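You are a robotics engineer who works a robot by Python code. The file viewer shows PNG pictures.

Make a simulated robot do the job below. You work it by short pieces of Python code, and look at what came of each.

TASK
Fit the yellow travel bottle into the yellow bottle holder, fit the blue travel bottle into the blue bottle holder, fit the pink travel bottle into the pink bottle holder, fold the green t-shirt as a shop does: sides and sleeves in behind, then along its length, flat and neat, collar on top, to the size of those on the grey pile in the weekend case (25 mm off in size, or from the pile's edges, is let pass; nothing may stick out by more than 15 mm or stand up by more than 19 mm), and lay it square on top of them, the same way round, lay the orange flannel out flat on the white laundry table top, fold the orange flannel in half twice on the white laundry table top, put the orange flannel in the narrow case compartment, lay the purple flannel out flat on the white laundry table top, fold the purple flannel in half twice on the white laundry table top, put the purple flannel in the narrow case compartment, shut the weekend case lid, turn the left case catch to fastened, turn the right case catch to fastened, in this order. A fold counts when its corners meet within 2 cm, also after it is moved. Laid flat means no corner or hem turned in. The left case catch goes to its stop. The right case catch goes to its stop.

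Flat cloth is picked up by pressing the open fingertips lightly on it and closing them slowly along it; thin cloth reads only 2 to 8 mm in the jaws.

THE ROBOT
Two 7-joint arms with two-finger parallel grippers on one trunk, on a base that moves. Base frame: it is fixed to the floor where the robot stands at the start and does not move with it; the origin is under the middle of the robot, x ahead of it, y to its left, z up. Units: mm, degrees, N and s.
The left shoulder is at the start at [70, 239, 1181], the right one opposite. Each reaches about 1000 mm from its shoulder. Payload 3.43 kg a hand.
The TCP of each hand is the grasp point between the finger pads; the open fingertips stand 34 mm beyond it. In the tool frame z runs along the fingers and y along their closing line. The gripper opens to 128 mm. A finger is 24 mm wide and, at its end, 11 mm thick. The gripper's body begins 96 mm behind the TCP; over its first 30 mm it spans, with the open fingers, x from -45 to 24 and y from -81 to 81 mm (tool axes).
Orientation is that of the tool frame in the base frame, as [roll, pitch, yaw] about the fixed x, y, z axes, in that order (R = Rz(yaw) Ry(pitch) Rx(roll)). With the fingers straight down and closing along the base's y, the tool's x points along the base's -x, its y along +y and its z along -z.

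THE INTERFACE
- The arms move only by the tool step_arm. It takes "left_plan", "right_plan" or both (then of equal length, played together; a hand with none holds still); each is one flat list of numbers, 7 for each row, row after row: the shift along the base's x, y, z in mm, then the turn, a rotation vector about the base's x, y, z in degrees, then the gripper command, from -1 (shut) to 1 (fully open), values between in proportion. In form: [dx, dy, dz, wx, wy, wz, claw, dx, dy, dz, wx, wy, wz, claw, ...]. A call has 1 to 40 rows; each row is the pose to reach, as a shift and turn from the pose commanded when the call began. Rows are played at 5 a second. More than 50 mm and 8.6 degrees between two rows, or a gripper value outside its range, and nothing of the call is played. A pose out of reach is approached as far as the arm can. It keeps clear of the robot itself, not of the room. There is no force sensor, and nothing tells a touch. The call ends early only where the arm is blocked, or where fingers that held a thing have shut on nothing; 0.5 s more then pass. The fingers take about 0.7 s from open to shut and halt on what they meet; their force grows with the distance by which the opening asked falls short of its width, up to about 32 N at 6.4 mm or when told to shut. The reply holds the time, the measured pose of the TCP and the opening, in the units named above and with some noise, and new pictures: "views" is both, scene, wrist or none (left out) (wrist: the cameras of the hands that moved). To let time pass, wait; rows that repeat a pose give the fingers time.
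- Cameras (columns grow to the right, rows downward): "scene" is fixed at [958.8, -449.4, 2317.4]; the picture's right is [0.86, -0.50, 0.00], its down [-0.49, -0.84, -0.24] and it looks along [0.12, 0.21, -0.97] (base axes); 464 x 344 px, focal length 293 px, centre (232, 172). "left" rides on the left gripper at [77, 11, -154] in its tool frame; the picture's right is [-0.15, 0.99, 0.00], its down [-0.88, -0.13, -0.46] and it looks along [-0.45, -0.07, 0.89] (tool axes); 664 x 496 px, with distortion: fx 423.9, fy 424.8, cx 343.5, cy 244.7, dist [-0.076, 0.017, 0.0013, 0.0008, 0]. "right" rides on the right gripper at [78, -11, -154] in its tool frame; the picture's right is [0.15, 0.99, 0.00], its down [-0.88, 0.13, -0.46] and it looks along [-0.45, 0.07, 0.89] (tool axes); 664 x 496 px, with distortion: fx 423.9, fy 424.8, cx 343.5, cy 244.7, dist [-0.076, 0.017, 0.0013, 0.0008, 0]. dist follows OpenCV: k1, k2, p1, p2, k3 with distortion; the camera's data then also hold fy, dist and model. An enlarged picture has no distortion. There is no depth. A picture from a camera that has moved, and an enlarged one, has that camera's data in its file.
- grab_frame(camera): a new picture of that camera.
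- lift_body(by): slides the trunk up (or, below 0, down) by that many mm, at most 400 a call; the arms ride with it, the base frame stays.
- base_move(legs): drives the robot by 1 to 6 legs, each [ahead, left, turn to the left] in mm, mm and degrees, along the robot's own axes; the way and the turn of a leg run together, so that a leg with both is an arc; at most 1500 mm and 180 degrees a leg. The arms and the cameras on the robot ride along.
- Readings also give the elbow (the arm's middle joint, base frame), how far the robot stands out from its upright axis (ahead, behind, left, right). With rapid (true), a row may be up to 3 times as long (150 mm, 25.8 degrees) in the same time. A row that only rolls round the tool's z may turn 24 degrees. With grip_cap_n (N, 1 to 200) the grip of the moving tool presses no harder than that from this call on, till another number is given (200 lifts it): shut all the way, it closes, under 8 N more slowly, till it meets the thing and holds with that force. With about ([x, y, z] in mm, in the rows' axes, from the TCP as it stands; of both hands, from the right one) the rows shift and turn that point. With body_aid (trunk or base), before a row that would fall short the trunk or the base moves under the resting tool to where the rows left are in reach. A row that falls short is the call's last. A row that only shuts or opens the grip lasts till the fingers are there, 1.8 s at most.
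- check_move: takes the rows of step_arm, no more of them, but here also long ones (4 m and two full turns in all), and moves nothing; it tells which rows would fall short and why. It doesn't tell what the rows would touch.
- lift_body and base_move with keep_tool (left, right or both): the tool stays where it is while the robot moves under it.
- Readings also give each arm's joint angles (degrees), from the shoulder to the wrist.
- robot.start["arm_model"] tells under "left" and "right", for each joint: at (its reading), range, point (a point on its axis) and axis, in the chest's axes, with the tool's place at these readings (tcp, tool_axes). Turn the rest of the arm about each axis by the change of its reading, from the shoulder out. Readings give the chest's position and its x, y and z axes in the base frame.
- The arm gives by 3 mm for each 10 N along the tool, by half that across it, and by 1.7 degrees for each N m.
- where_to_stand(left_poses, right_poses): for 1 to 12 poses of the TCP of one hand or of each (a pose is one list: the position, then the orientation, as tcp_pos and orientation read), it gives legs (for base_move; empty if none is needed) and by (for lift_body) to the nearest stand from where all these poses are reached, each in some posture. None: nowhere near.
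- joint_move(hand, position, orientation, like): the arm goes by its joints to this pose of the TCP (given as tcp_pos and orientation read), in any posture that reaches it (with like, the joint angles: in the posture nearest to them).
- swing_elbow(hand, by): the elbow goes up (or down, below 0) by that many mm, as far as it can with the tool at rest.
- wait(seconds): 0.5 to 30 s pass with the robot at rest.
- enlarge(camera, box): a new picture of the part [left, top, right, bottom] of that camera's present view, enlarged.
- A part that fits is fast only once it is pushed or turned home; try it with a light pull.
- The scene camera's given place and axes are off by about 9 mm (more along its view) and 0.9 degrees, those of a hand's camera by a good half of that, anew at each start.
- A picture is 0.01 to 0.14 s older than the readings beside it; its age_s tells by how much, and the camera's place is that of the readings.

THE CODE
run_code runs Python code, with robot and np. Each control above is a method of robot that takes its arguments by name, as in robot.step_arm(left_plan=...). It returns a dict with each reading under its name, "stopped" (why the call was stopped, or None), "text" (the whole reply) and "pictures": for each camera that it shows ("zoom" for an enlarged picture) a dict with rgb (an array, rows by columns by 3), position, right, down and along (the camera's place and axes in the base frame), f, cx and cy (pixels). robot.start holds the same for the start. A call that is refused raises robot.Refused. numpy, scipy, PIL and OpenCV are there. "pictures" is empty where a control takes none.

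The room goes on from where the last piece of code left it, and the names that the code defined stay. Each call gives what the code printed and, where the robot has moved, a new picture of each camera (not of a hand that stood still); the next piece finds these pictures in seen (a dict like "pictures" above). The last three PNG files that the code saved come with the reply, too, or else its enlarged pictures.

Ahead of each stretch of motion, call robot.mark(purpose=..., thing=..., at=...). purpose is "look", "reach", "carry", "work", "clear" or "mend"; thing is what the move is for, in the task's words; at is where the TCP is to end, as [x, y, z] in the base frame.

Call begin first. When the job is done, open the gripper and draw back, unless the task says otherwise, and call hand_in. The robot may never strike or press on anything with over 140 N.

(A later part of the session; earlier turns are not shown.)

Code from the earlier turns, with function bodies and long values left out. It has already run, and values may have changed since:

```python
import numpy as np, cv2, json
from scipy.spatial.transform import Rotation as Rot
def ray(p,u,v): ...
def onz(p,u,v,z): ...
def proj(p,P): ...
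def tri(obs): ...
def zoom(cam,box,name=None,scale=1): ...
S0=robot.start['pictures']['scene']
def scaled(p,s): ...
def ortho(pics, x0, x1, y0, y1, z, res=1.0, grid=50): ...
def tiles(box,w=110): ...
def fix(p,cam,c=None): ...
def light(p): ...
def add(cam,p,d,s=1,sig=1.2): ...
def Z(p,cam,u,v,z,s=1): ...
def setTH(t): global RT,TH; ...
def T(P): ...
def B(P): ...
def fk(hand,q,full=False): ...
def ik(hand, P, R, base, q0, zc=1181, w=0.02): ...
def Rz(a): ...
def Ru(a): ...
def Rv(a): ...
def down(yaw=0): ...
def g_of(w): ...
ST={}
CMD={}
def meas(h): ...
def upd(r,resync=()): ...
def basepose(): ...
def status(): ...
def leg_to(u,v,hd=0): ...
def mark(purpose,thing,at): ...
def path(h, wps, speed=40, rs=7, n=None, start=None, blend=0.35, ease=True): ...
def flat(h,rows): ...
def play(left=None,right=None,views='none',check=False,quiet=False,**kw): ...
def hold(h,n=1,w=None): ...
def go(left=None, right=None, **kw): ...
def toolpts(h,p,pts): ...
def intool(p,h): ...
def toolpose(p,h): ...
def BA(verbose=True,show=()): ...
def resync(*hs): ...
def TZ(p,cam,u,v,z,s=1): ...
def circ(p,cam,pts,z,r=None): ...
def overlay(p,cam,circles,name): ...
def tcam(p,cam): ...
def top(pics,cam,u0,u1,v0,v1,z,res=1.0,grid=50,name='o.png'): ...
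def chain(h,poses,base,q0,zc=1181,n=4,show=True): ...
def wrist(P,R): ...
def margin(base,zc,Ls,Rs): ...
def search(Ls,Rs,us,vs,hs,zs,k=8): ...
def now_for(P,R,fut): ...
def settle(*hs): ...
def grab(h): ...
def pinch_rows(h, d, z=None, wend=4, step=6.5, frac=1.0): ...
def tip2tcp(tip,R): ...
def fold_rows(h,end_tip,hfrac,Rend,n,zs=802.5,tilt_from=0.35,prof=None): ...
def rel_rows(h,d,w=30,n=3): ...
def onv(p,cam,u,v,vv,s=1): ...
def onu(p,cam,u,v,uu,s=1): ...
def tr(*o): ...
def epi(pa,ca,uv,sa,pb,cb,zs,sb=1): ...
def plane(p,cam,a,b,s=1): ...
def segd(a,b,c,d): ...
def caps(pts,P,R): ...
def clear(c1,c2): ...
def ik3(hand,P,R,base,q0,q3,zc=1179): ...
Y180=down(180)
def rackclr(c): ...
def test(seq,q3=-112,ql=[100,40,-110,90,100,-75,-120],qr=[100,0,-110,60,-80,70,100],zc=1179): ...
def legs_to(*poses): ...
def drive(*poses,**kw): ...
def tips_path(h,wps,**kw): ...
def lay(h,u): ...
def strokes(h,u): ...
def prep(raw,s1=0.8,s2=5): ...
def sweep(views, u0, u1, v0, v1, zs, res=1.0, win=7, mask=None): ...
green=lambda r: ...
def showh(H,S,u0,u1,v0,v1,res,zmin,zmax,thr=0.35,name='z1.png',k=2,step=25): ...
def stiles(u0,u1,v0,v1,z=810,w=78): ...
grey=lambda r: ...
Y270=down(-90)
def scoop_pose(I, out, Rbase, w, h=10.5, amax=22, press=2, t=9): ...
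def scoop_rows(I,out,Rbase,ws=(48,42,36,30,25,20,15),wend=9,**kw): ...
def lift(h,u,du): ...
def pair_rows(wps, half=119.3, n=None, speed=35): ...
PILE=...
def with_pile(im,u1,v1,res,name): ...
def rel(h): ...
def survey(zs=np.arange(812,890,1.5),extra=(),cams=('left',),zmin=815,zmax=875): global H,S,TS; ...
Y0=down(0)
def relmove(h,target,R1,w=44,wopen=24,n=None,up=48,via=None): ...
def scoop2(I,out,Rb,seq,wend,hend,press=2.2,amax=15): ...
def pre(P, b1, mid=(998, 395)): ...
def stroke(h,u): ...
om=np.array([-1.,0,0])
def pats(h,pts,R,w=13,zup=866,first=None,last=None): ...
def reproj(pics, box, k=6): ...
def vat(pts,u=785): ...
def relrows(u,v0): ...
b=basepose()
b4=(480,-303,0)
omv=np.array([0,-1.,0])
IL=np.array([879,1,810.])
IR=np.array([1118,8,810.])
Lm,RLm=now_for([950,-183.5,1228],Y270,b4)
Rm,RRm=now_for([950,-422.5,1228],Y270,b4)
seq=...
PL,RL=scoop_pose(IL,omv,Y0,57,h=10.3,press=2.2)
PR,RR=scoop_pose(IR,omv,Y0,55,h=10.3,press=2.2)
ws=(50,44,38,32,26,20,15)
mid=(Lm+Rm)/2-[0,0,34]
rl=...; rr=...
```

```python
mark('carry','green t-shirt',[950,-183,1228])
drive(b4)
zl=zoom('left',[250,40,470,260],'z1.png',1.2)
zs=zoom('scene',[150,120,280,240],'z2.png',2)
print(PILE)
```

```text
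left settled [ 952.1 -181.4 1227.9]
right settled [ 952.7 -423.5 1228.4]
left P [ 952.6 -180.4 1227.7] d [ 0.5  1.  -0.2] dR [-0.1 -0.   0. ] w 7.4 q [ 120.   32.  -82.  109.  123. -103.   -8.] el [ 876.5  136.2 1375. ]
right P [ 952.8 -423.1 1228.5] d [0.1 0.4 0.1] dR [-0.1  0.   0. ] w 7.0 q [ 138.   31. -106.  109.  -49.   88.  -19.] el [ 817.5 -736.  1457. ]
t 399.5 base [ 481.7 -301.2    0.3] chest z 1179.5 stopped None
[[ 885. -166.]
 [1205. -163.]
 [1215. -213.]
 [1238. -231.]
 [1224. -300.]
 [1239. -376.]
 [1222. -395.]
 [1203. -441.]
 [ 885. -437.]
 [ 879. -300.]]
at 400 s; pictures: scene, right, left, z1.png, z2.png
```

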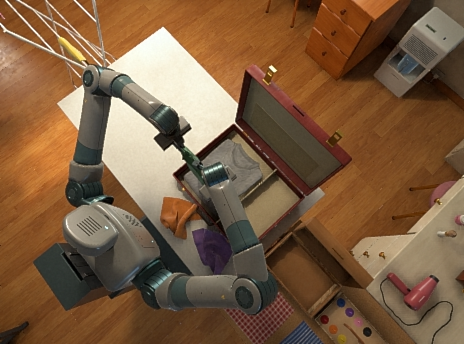

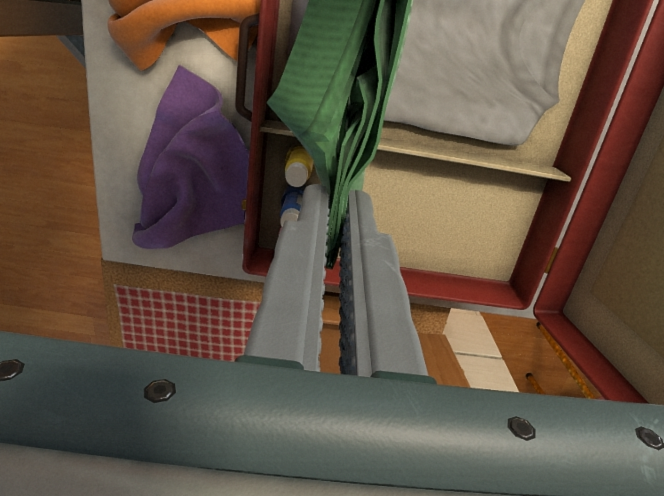

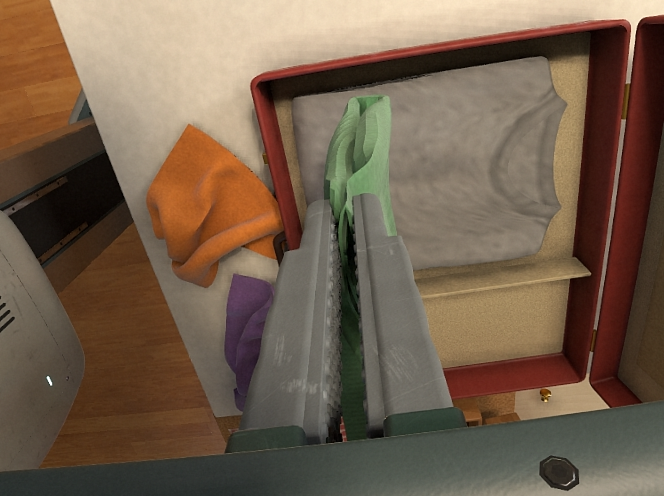

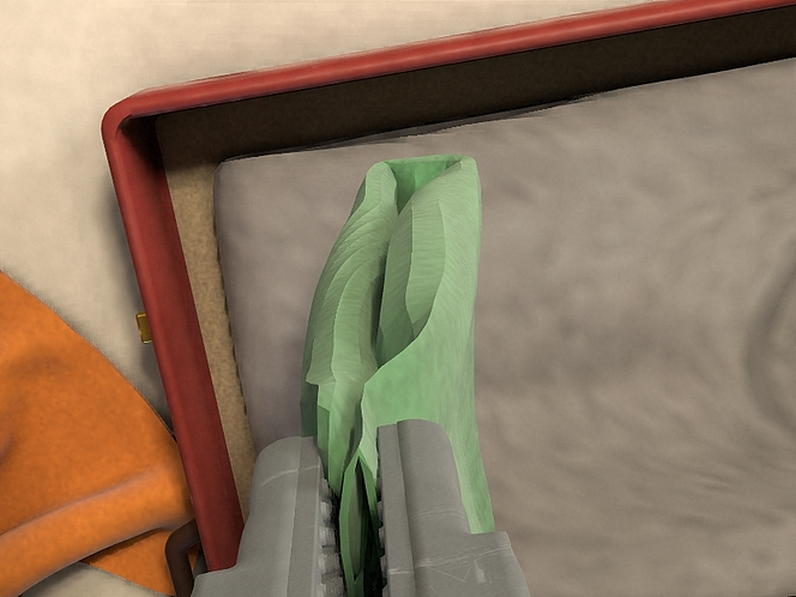

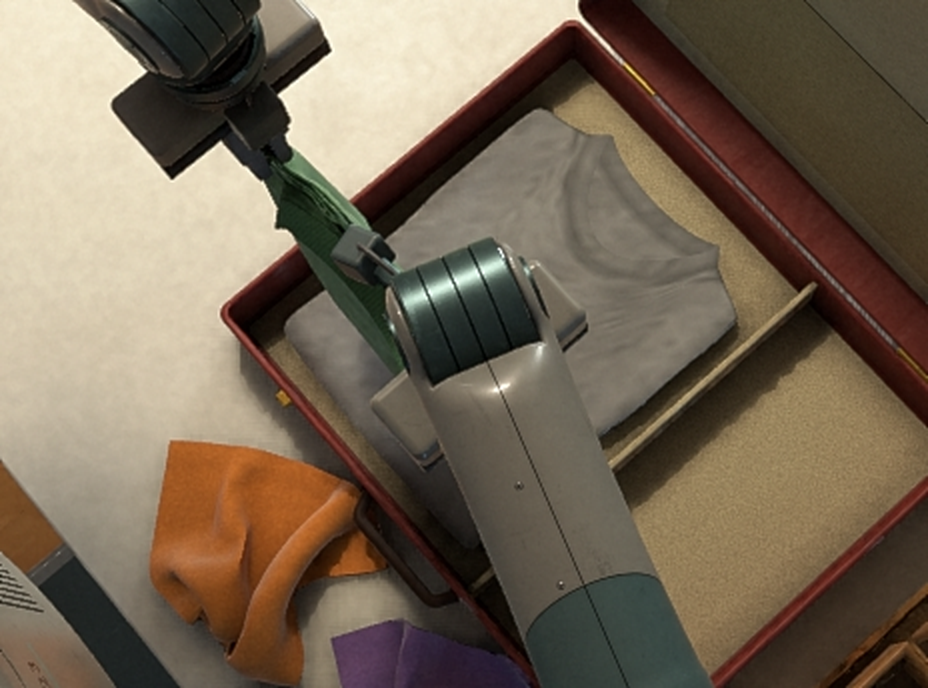

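```python
for z in (905,915,925): print(TZ(zl,'left',378,163,z,1.2),TZ(zl,'left',474,160,z,1.2))
for h in ('left','right'): CMD[h][2]=0.
rl,rr=pair_rows([([910,-302,1186],90,0),([897,-302,1128],90,0)],half=120.7,speed=[20,16])
mark('carry','green t-shirt',rl[-1][0])
go(left=rl,right=rr)
zl=zoom('left',[230,40,470,260],'z1.png',1.3)
zs=zoom('scene',[165,150,235,225],'z2.png',2)
```

```text
[ 963.4 -168.9  905. ] [1000.6 -173.7  905. ]
[ 963.4 -167.6  915. ] [ 999.8 -172.2  915. ]
[ 963.4 -166.2  925. ] [ 999.  -170.7  925. ]
left P [ 897.4 -181.1 1161.8] d [ 0.4  0.2 -0.2] dR [ 0.1 -0.  -0. ] w 7.4 q [118.  35. -84. 124. 121. -95.   2.] el [ 877.6  153.3 1355. ]
right P [ 896.9 -422.9 1162. ] d [-0.1 -0.2  0. ] dR [-0.  -0.  -0.1] w 7.0 q [ 136.   33. -107.  124.  -52.   79.   -8.] el [ 819.1 -749.5 1446. ]
t 402.9 base [ 481.6 -301.3    0.3] chest z 1179.4 stopped None
at 404 s; pictures: scene, right, left, z1.png, z2.png
```

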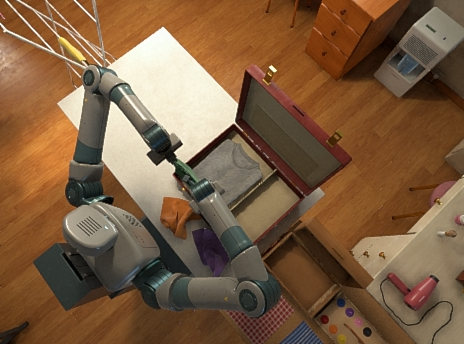

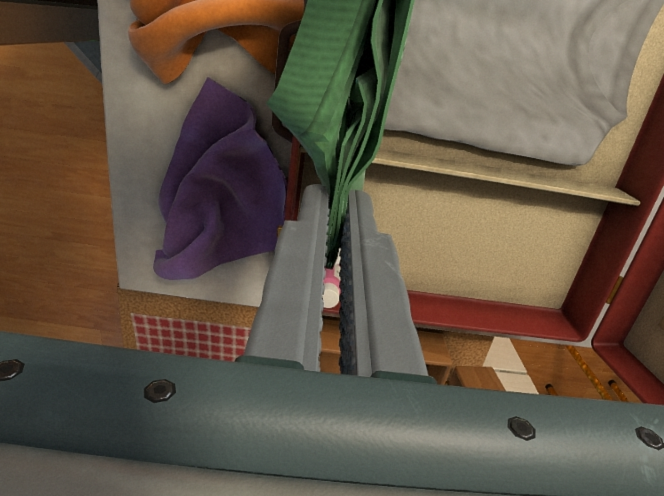

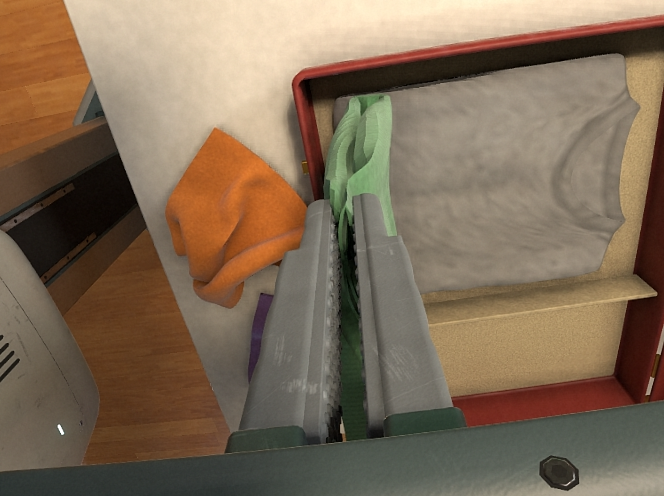

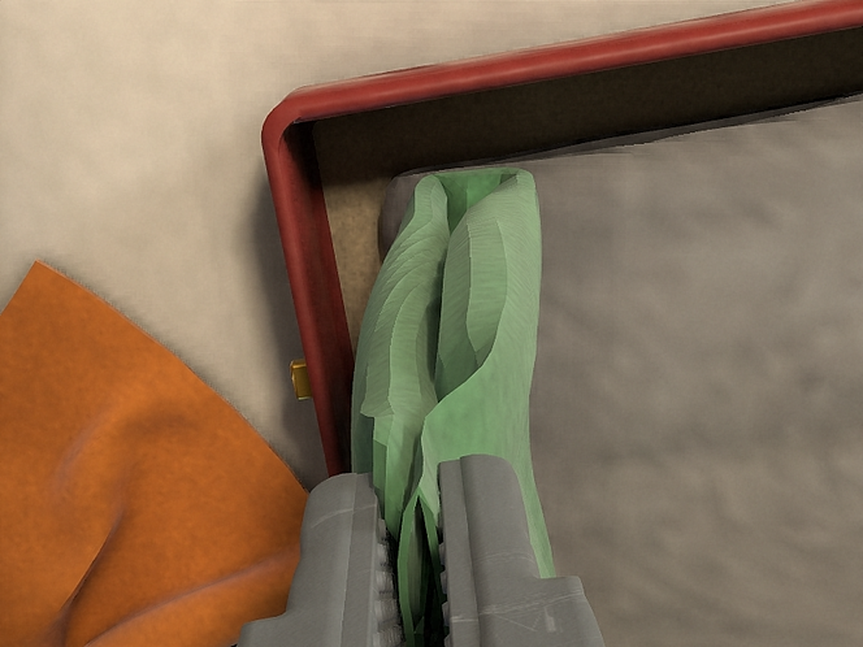

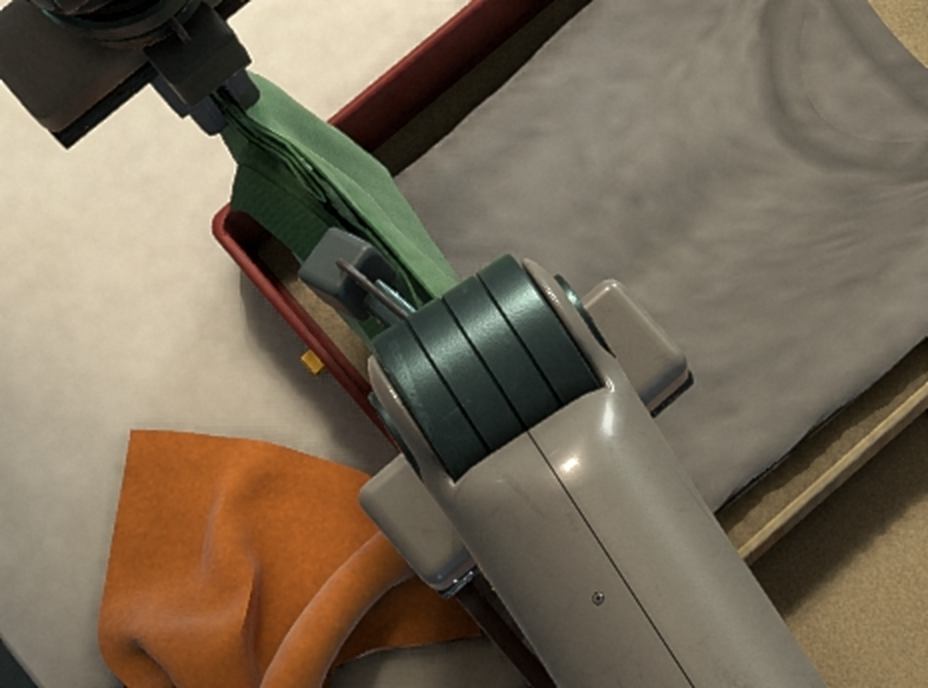

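```python
A=np.array([673.8,193.]); Bq=np.array([879.5,63.9]); e=(A-Bq)/np.linalg.norm(A-Bq); n=np.array([e[1],-e[0]])
for z in (912,925):
    for px in ((230,512),(420,495),(620,473),(634,425)):
        X=TZ(S0,'scene',70+px[0]/7.733-0.5,80+px[1]/7.733-0.5,z)[:2]; print(z,px,np.round([(X-(A+Bq)/2)@n,(X-(A+Bq)/2)@e]))
zr=zoom('right',[250,0,450,270],'z1.png',1.3)
```

```text
912 (230, 512) [ 14. 134.]
912 (420, 495) [ 5. 10.]
912 (620, 473) [  -1. -121.]
912 (634, 425) [  31. -133.]
925 (230, 512) [  9. 129.]
925 (420, 495) [0. 6.]
925 (620, 473) [  -7. -124.]
925 (634, 425) [  25. -137.]
at 404 s; pictures: z1.png
```

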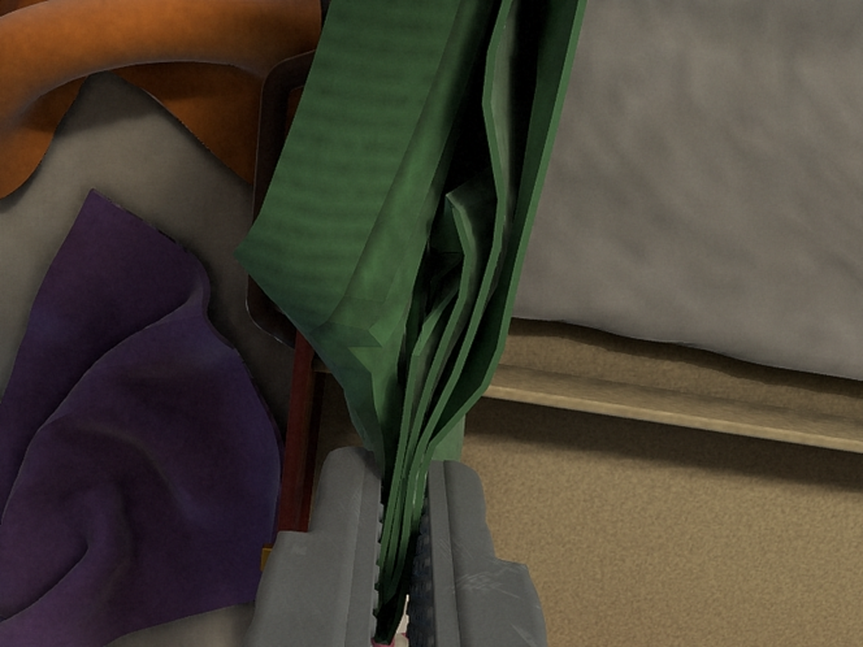

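```python
def lean_sign():
    R=Rz(90)@Ru(-10)@Y180; return R[:,2]
print(lean_sign())
s=1 if lean_sign()[0]<0 else -1
rl,rr=pair_rows([([870,-302,1125],93.3,0),([868,-302,1103],93.3,0),([908,-302,1087],92,0),([965,-302,1045],90.5,0),([1025,-302,990],90,s*3),([1085,-302,930],90,s*8)],half=120.7,speed=[10,10,20,26,26,24])
mark('carry','green t-shirt',rl[-1][0])
go(left=rl,right=rr)
TS=stiles(860,1270,-470,-140,830)
im,_=top(TS,'scene',840,1300,-500,-100,835,0.55,name=None); with_pile(im,1300,-100,0.55,'z1.png')
```

```text
[ 0.2 -0.  -1. ]
left P [1089.2 -181.2  963.5] d [-0.5  0.1 -0.2] dR [-0.  -0.4 -0.2] w 7.4 q [ 96.  28. -96.  93. 102. -90. -26.] el [ 941.8  109.3 1218. ]
right P [1089.5 -423.1  963.5] d [-0.2 -0.4 -0.2] dR [-0.2  0.  -0. ] w 7.0 q [ 110.   24. -117.   93.  -65.   75.  -30.] el [ 937.1 -691.3 1301. ]
t 407.9 base [ 481.6 -301.3    0.3] chest z 1179.3 stopped None
at 408 s; pictures: scene, right, left, z1.png
```

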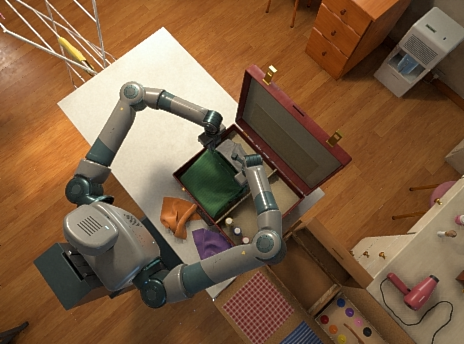

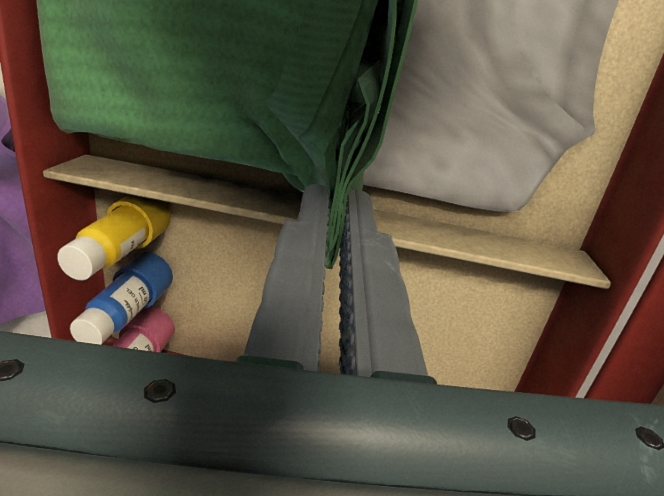

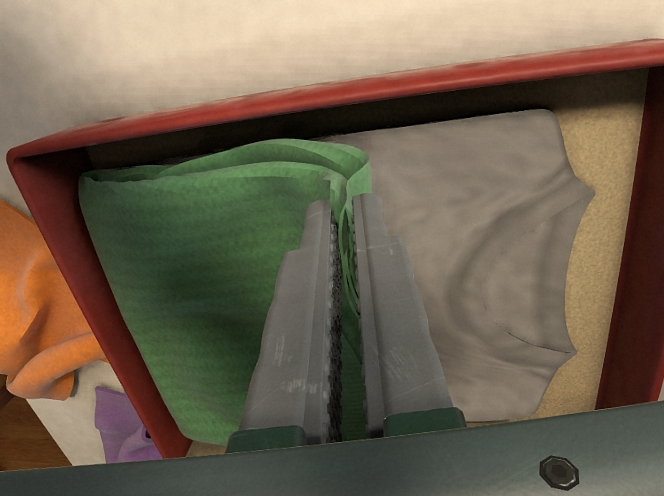

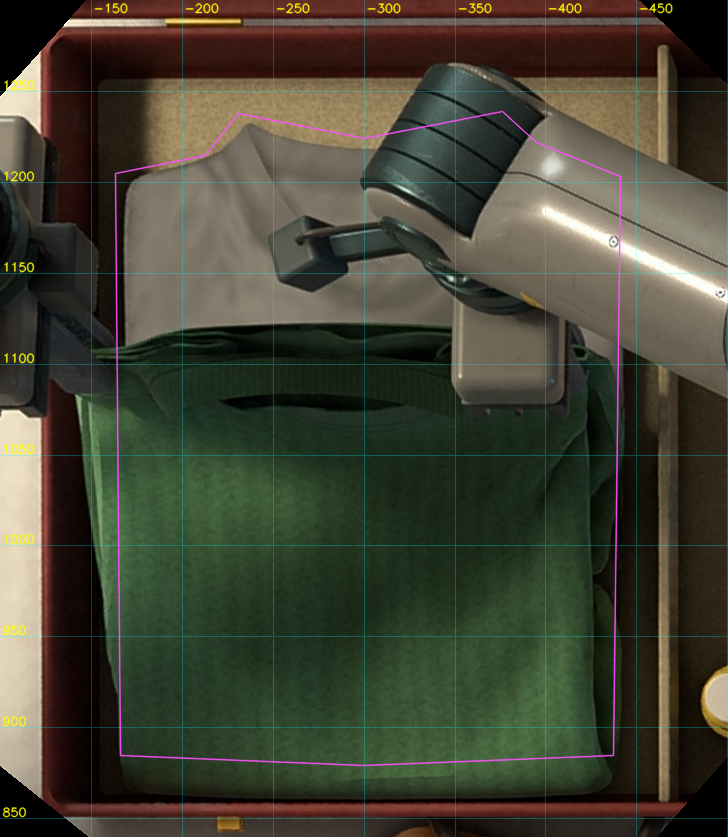

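```python
rl,rr=pair_rows([([1130,-302,915],90,s*11),([1157,-302,850],90,s*15)],half=120.7,speed=[14,14])
mark('carry','green t-shirt',rl[-1][0])
go(left=rl,right=rr)
TS=stiles(860,1270,-470,-140,830)
im,_=top(TS,'scene',840,1300,-500,-100,835,0.55,name=None); with_pile(im,1300,-100,0.55,'z1.png')
```

```text
left P [1165.9 -180.9  883.6] d [0.1 0.4 0.8] dR [ 0.  -0.5  0.2] w 7.4 q [ 88.  18. -98.  65. 102. -92. -44.] el [ 967.    39.8 1163. ]
right P [1166.  -422.8  883.3] d [ 0.2 -0.1  0.5] dR [-0.2 -0.3  0.1] w 7.0 q [  98.   15. -118.   65.  -61.   81.  -48.] el [ 971.1 -626.3 1220. ]
t 411.1 base [ 481.7 -301.2    0.3] chest z 1179.6 stopped None
at 412 s; pictures: scene, right, left, z1.png
```

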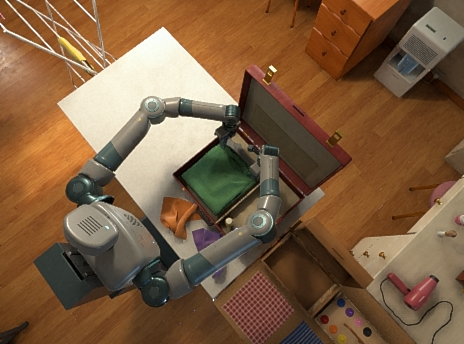

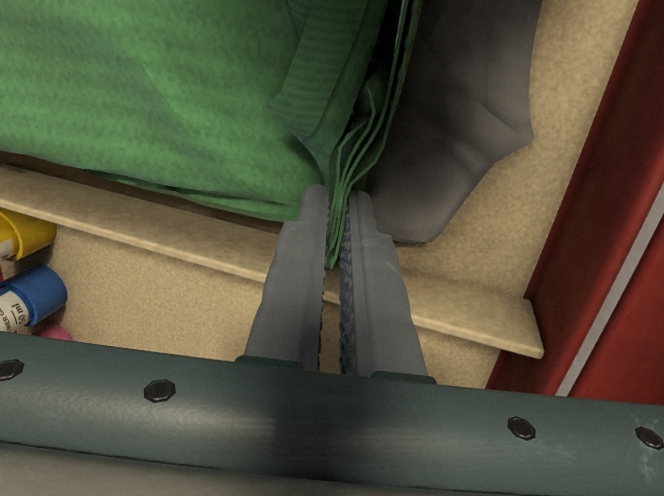

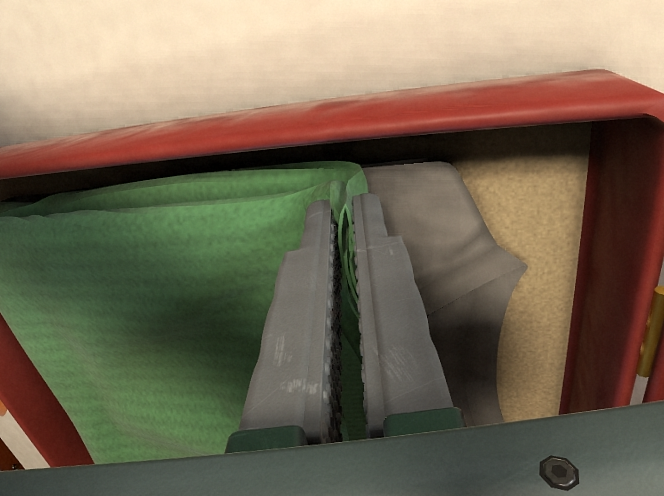

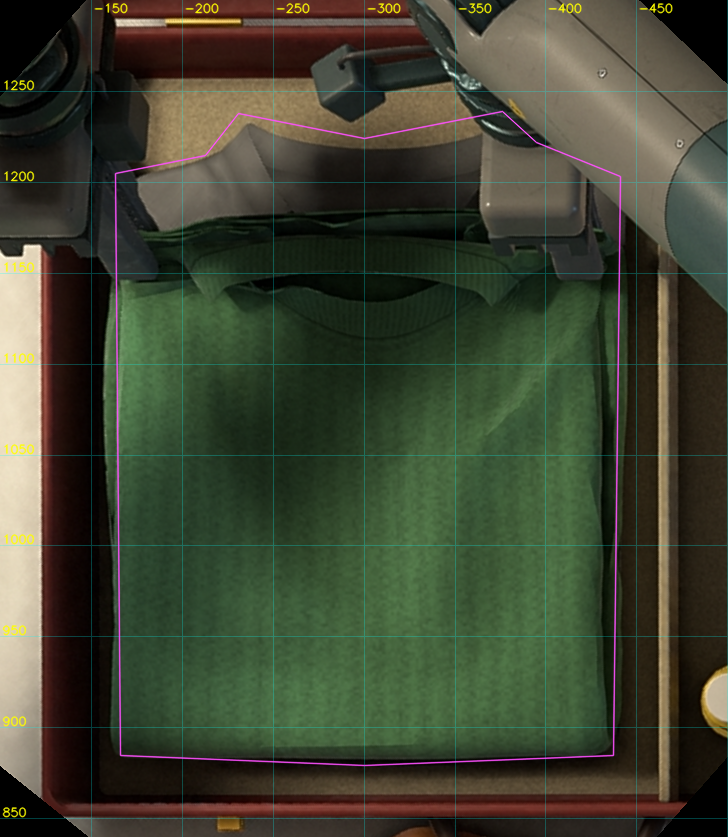

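```python
def relrows2(v):
    K=[(1157,845,15,0),(1158,843,15,22),(1161,843,13,22),(1168,842,11,22),(1178,841,8,22),(1189,840,5,20),(1200,839,2,20),(1209,839,0,18),(1215,842,-2,18),(1213,860,-2,18),(1195,890,-1,22),(1170,915,0,26),(1158,922,0,28)]
    return [(tip2tcp([u,v,z],Rv(a)@Y270),Rv(a)@Y270,float(w)) for u,z,a,w in K]
mark('clear','green t-shirt',[1158,-181,956])
go(left=relrows2(-182),right=relrows2(-422))
survey(cams=('left','right'))
```

```text
left P [1157.9 -181.7  956.4] d [-0.1  0.3  0.4] dR [-0.   0.1  0.2] w 29.1 q [ 96.  25. -96.  85.  95. -86. -31.] el [ 950.5   89.5 1215. ]
right P [1157.9 -422.7  956.1] d [-0.1 -0.7  0.1] dR [ 0.1 -0.2  0.1] w 28.7 q [ 109.   21. -119.   85.  -70.   70.  -34.] el [ 944.8 -671.4 1297. ]
t 415.4 base [ 481.7 -301.3    0.3] chest z 1179.6 stopped None
at 416 s; pictures: scene, right, left, z1.png, z2.png
```

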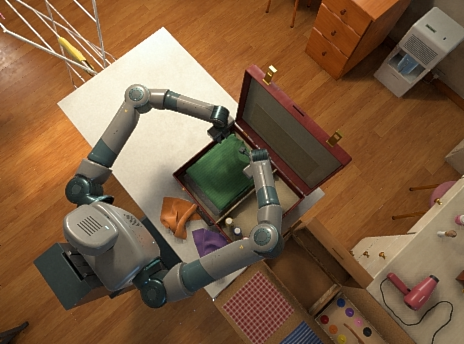

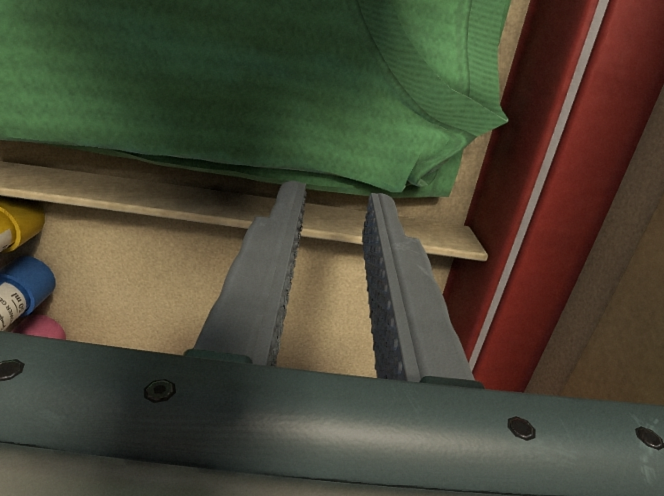

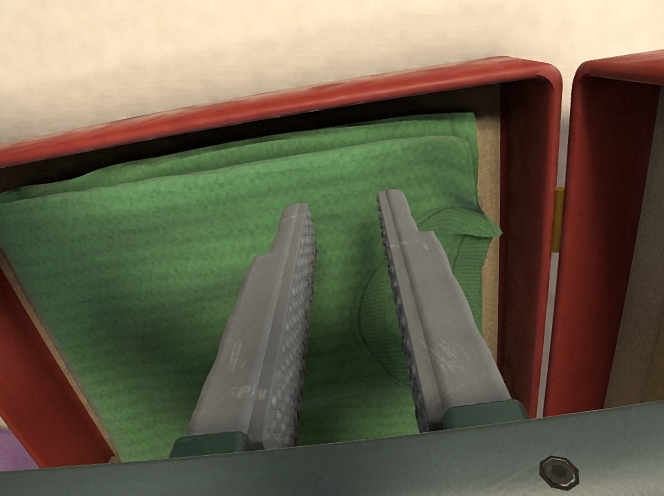

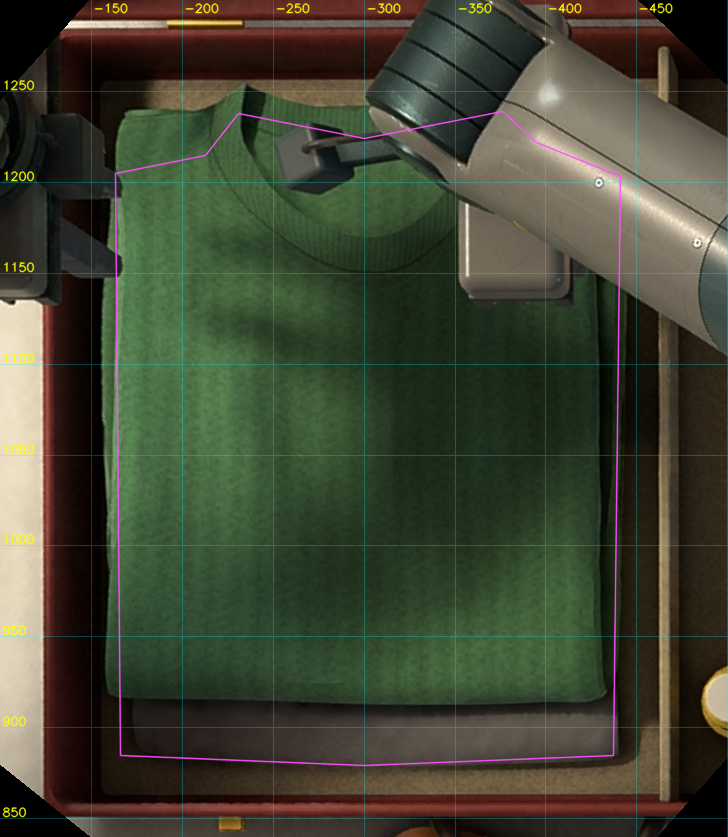

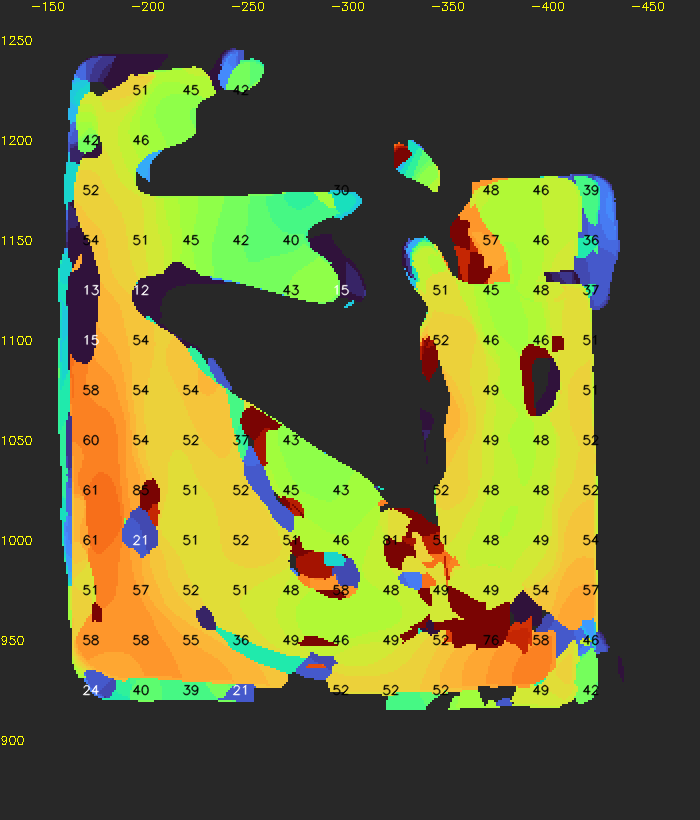

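```python
prev=[[tcam(grab(c),c)] for c in ('left','right')]
mark('mend','green t-shirt',[928,-207,925])
go(left=path('left',[([1040,-195,950],Y270,40),([928,-207,925],Y270,44)],n=9),right=path('right',[([1040,-410,950],Y270,40),([928,-397,925],Y270,44)],n=9))
pl=grab('left'); pr=grab('right')
TS=stiles(860,1270,-470,-140,830)
im,_=top(TS,'scene',840,1300,-500,-100,838,0.55,name=None); with_pile(im,1300,-100,0.55,'z1.png')
V=[[tcam(p,'scene') for p in TS],[tcam(pl,'left')],[tcam(pr,'right')]]
H,S=sweep(V,860,1270,-480,-130,np.arange(806,880,1.0),1.0,5,None)
showh(H,S,860,1270,-480,-130,1.0,810,870,name='z2.png',step=20)
```

```text
left P [ 927.8 -206.6  925.1] d [-0.2  0.4  0.1] dR [ 0.  -0.3  0.2] w 42.0 q [  96.   31. -100.  129.   89.  -82.    8.] el [ 934.  128. 1212.]
right P [ 927.6 -397.7  925.5] d [-0.4 -0.7  0.5] dR [-0.1 -0.2  0.1] w 44.6 q [ 116.   24. -123.  129.  -84.   59.    7.] el [ 924.4 -689.1 1335. ]
t 418.0 base [ 481.7 -301.3    0.3] chest z 1176.7 stopped None
at 418 s; pictures: scene, right, left, z1.png, z2.png
```

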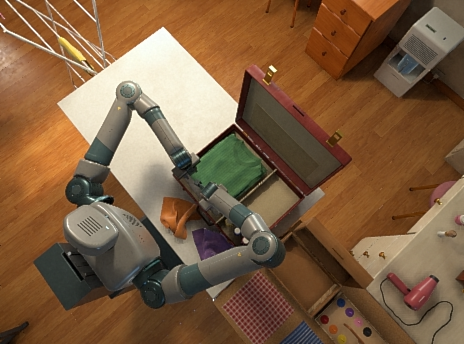

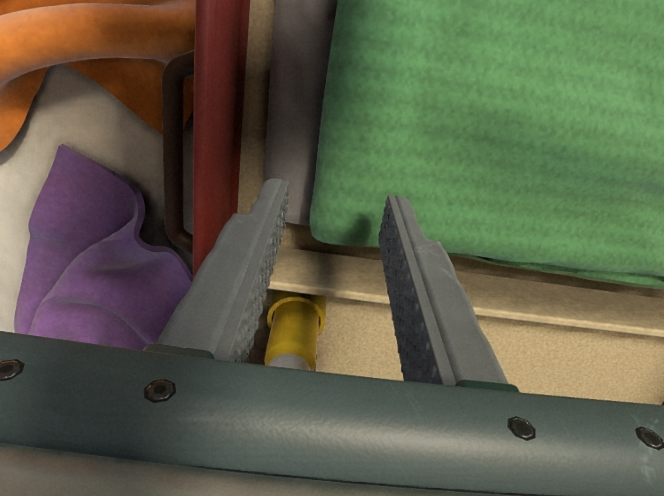

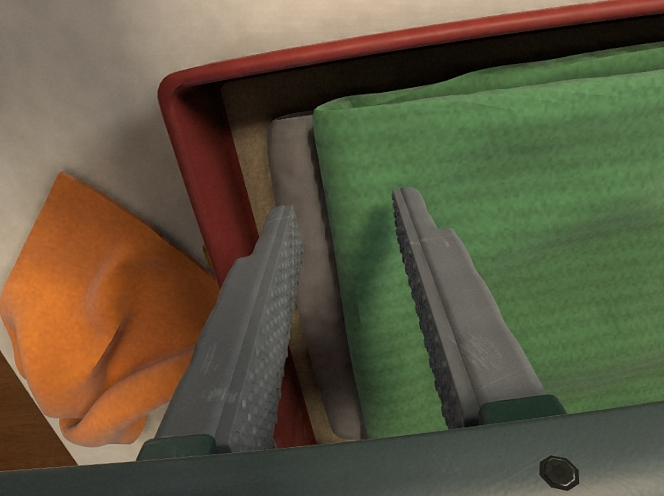

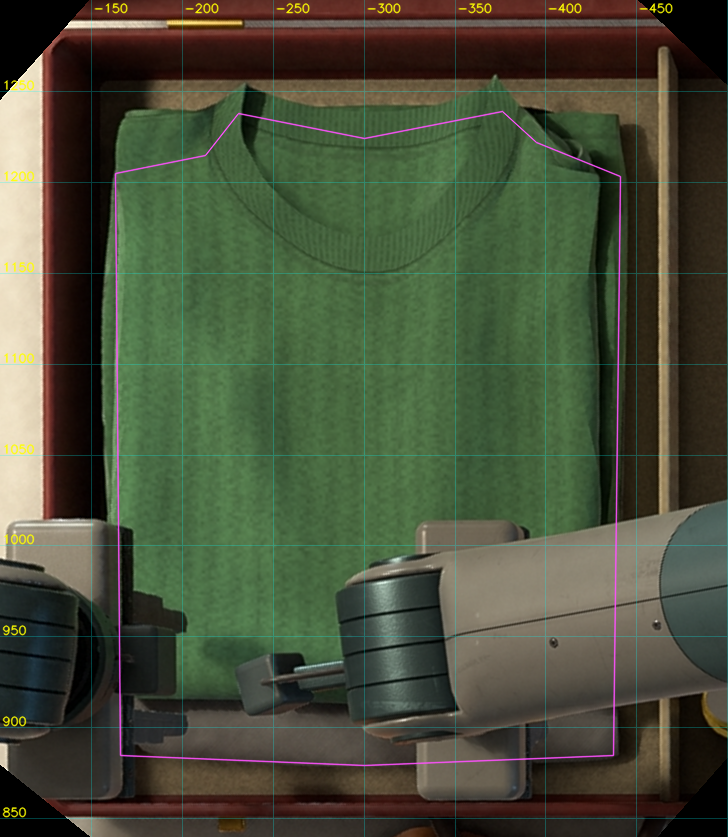

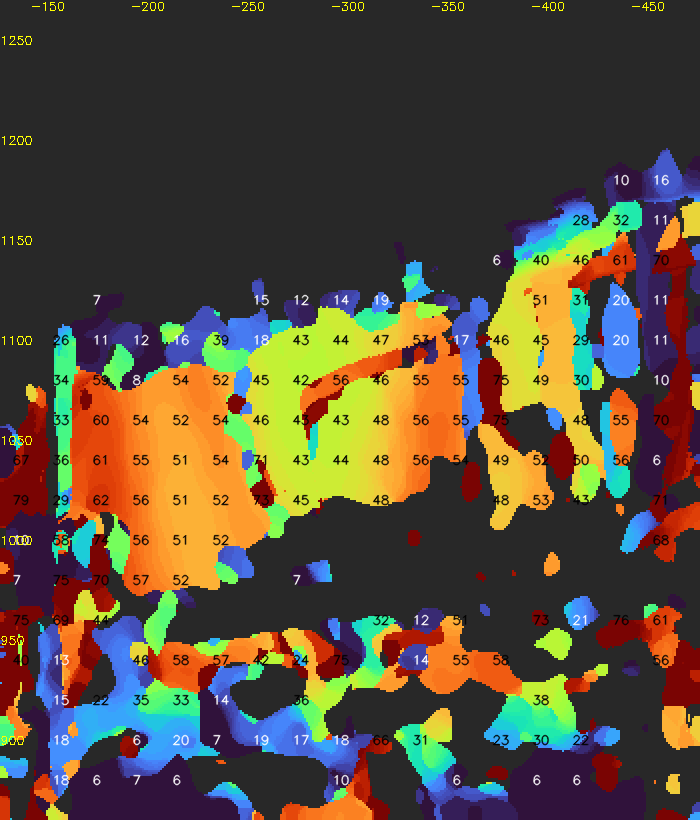

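```python
IL=np.array([945,-207,836.]); IR=np.array([943,-397,836.])
PL,RL=scoop_pose(IL,om,Y270,42,h=8,press=1.5); PR,RR=scoop_pose(IR,om,Y270,42,h=8,press=1.5)
print(PL,PR)
mark('mend','green t-shirt',PL)
go(left=path('left',[(PL+[0,0,32],RL,42),(PL,RL,42)],speed=[20,11],n=7),right=path('right',[(PR+[0,0,32],RR,42),(PR,RR,42)],speed=[20,11],n=7))
```

```text
[ 918.9 -207.   864.8] [ 916.9 -397.   864.8]
left P [ 918.6 -206.8  865.9] d [-0.4  0.2  1.1] dR [ 0.  -0.3  0.3] w 42.4 q [  90.   29. -106.  135.   70.  -82.   18.] el [ 940.3  117.7 1171. ]
right P [ 916.4 -397.3  866.3] d [-0.6 -0.3  1.5] dR [-0.1 -0.2  0.1] w 41.6 q [ 109.   20. -128.  135. -109.   60.   28.] el [ 948.1 -663.8 1296. ]
t 419.9 base [ 481.7 -301.3    0.3] chest z 1180.2 stopped None
at 420 s; pictures: scene, right, left
```

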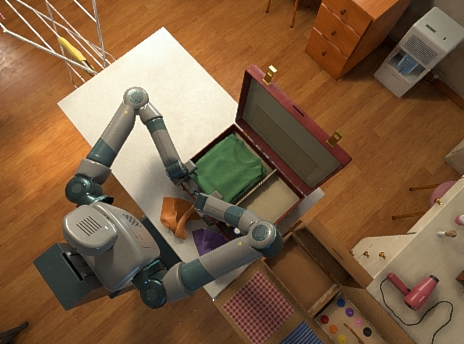

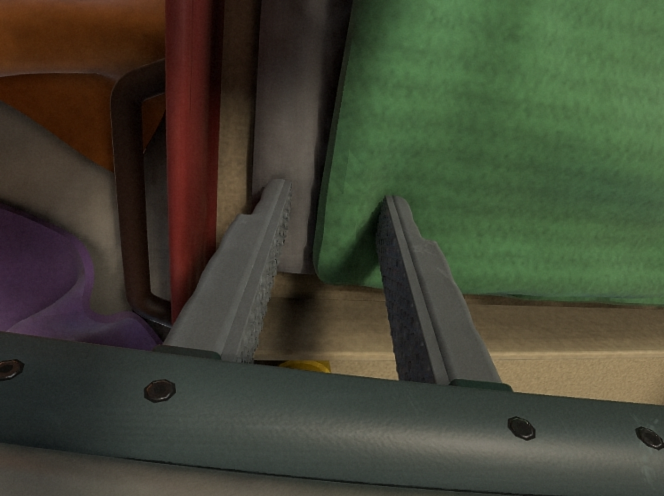

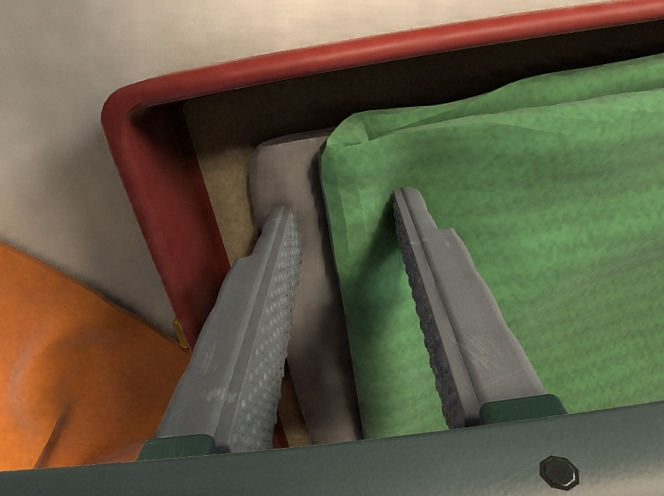

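```python
ws=(36,30,25,20,15)
go(left=scoop_rows(IL,om,Y270,ws=ws,wend=10,h=7.5,press=1.5,amax=15),right=scoop_rows(IR,om,Y270,ws=ws,wend=10,h=7.5,press=1.5,amax=15))
tl=CMD['left'][0]+34*CMD['left'][1][:,2]; trr=CMD['right'][0]+34*CMD['right'][1][:,2]; print(tl,trr)
mark('mend','green t-shirt',tl+[-34,0,42])
go(left=tips_path('left',[(tl+[-4,0,7],Rv(-10)@Y270,0),(tl+[-34,-1,7],Rv(3)@Y270,0)],speed=8,n=8),right=tips_path('right',[(trr+[-4,0,7],Rv(-10)@Y270,0),(trr+[-33,-1,7],Rv(3)@Y270,0)],speed=8,n=8))
TS=stiles(860,1270,-470,-140,830)
im,_=top(TS,'scene',840,1300,-500,-100,838,0.55,name=None); with_pile(im,1300,-100,0.55,'z1.png')
```

```text
left P [ 929.6 -206.8  867.6] d [-1.7  0.2  1.6] dR [-0.2 -0.1 -0. ] w 6.1 q [  90.   29. -106.  136.   63.  -84.   21.] el [ 940.9  115.5 1169. ]
right P [ 926.8 -396.9  868.4] d [-2.6  0.1  2.4] dR [0.1 0.2 0.3] w 8.2 q [ 109.   19. -128.  137. -116.   62.   33.] el [ 949.  -658.9 1295. ]
t 421.7 base [ 481.6 -301.3    0.3] chest z 1179.1 stopped None
[ 940.2 -207.   833.2] [ 938.2 -397.   833.2]
left P [ 908.1 -207.9  875. ] d [0.1 0.1 0.8] dR [-0.1 -0.2 -0.2] w 5.9 q [  90.   30. -103.  129.   85.  -80.    9.] el [ 936.4  124.5 1174. ]
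right P [ 907.1 -398.1  874.7] d [ 0.1 -0.1  0.5] dR [-0.  -0.   0.1] w 7.4 q [ 108.   23. -124.  129.  -90.   59.   10.] el [ 942.9 -687.3 1286. ]
t 423.8 base [ 481.6 -301.3    0.3] chest z 1180.0 stopped None
at 424 s; pictures: scene, right, left, z1.png
```

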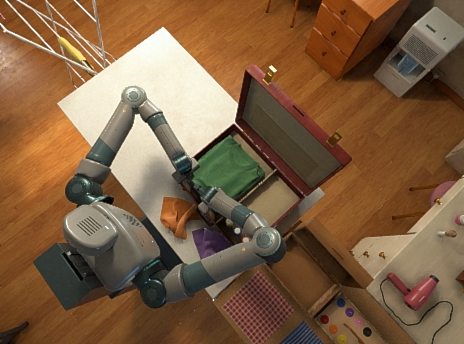

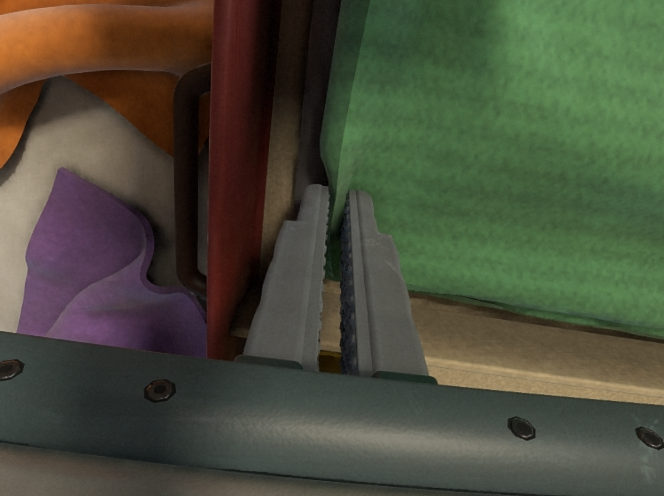

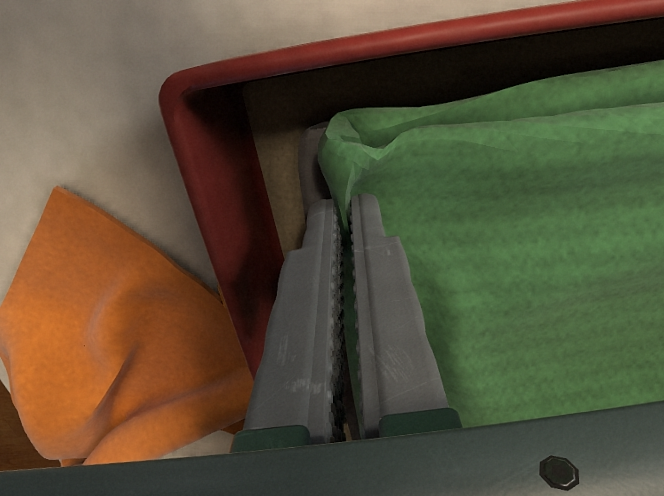

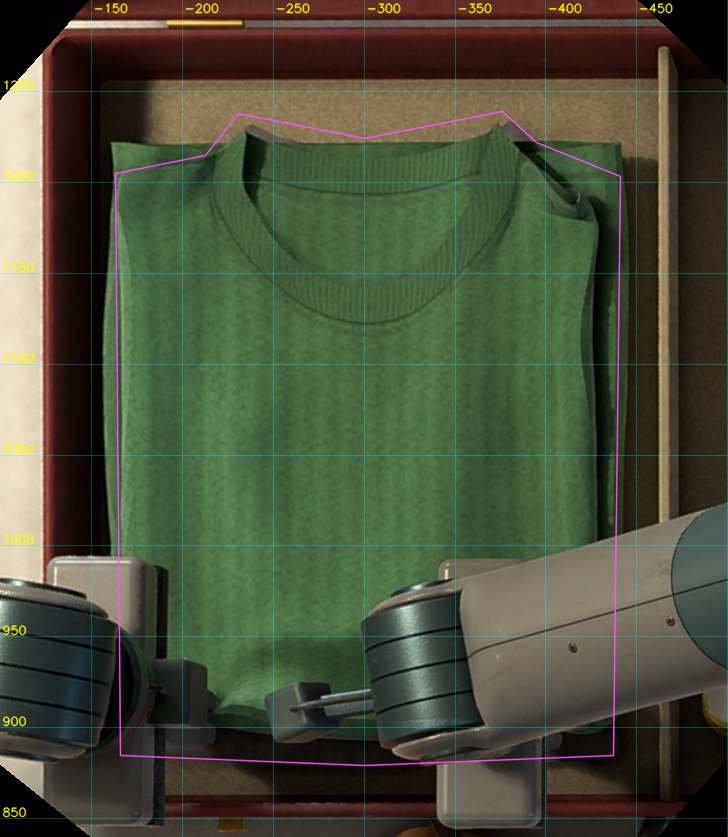

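```python
def nose_rel(h,vto):
    P,R,_=CMD[h]; t=P+34*R[:,2]; R6=Rv(6)@Y270
    rows=tips_path(h,[(t+[-10,0,0],R6,0)],n=3)
    P1=rows[-1][0]
    rows+=[(P1+[5,0,0],R6,20.),(P1+[6,0,3],R6,20.)]
    rows+=path(h,[(P1+[11,0,45],R6,20),([1040,vto,945],Y270,30),([1205,vto,925],Y270,34)],speed=[16,38,38],start=rows[-1],n=13)
    return rows
mark('mend','green t-shirt',[1205,-215,925])
go(left=nose_rel('left',-212),right=nose_rel('right',-392))
pl=grab('left'); pr=grab('right')
TS=stiles(860,1270,-470,-140,830)
im,_=top(TS,'scene',840,1300,-500,-100,838,0.55,name=None); with_pile(im,1300,-100,0.55,'z1.png')
zl=zoom('left',[220,90,480,330],'z2.png',1.2); zr=zoom('right',[220,40,480,280],'z3.png',1.2)
```

```text
left P [1204.9 -211.8  924.8] d [-0.1  0.2 -0.2] dR [ 0.  -0.   0.1] w 34.8 q [ 93.  17. -99.  70.  95. -84. -38.] el [ 968.9   33.3 1198. ]
right P [1204.6 -392.8  925.4] d [-0.4 -0.8  0.4] dR [-0.1 -0.   0.1] w 33.4 q [ 102.   14. -117.   71.  -70.   72.  -40.] el [ 967.9 -621.6 1256. ]
t 429.0 base [ 481.6 -301.3    0.3] chest z 1179.1 stopped None
at 429 s; pictures: scene, right, left, z1.png, z2.png, z3.png
```

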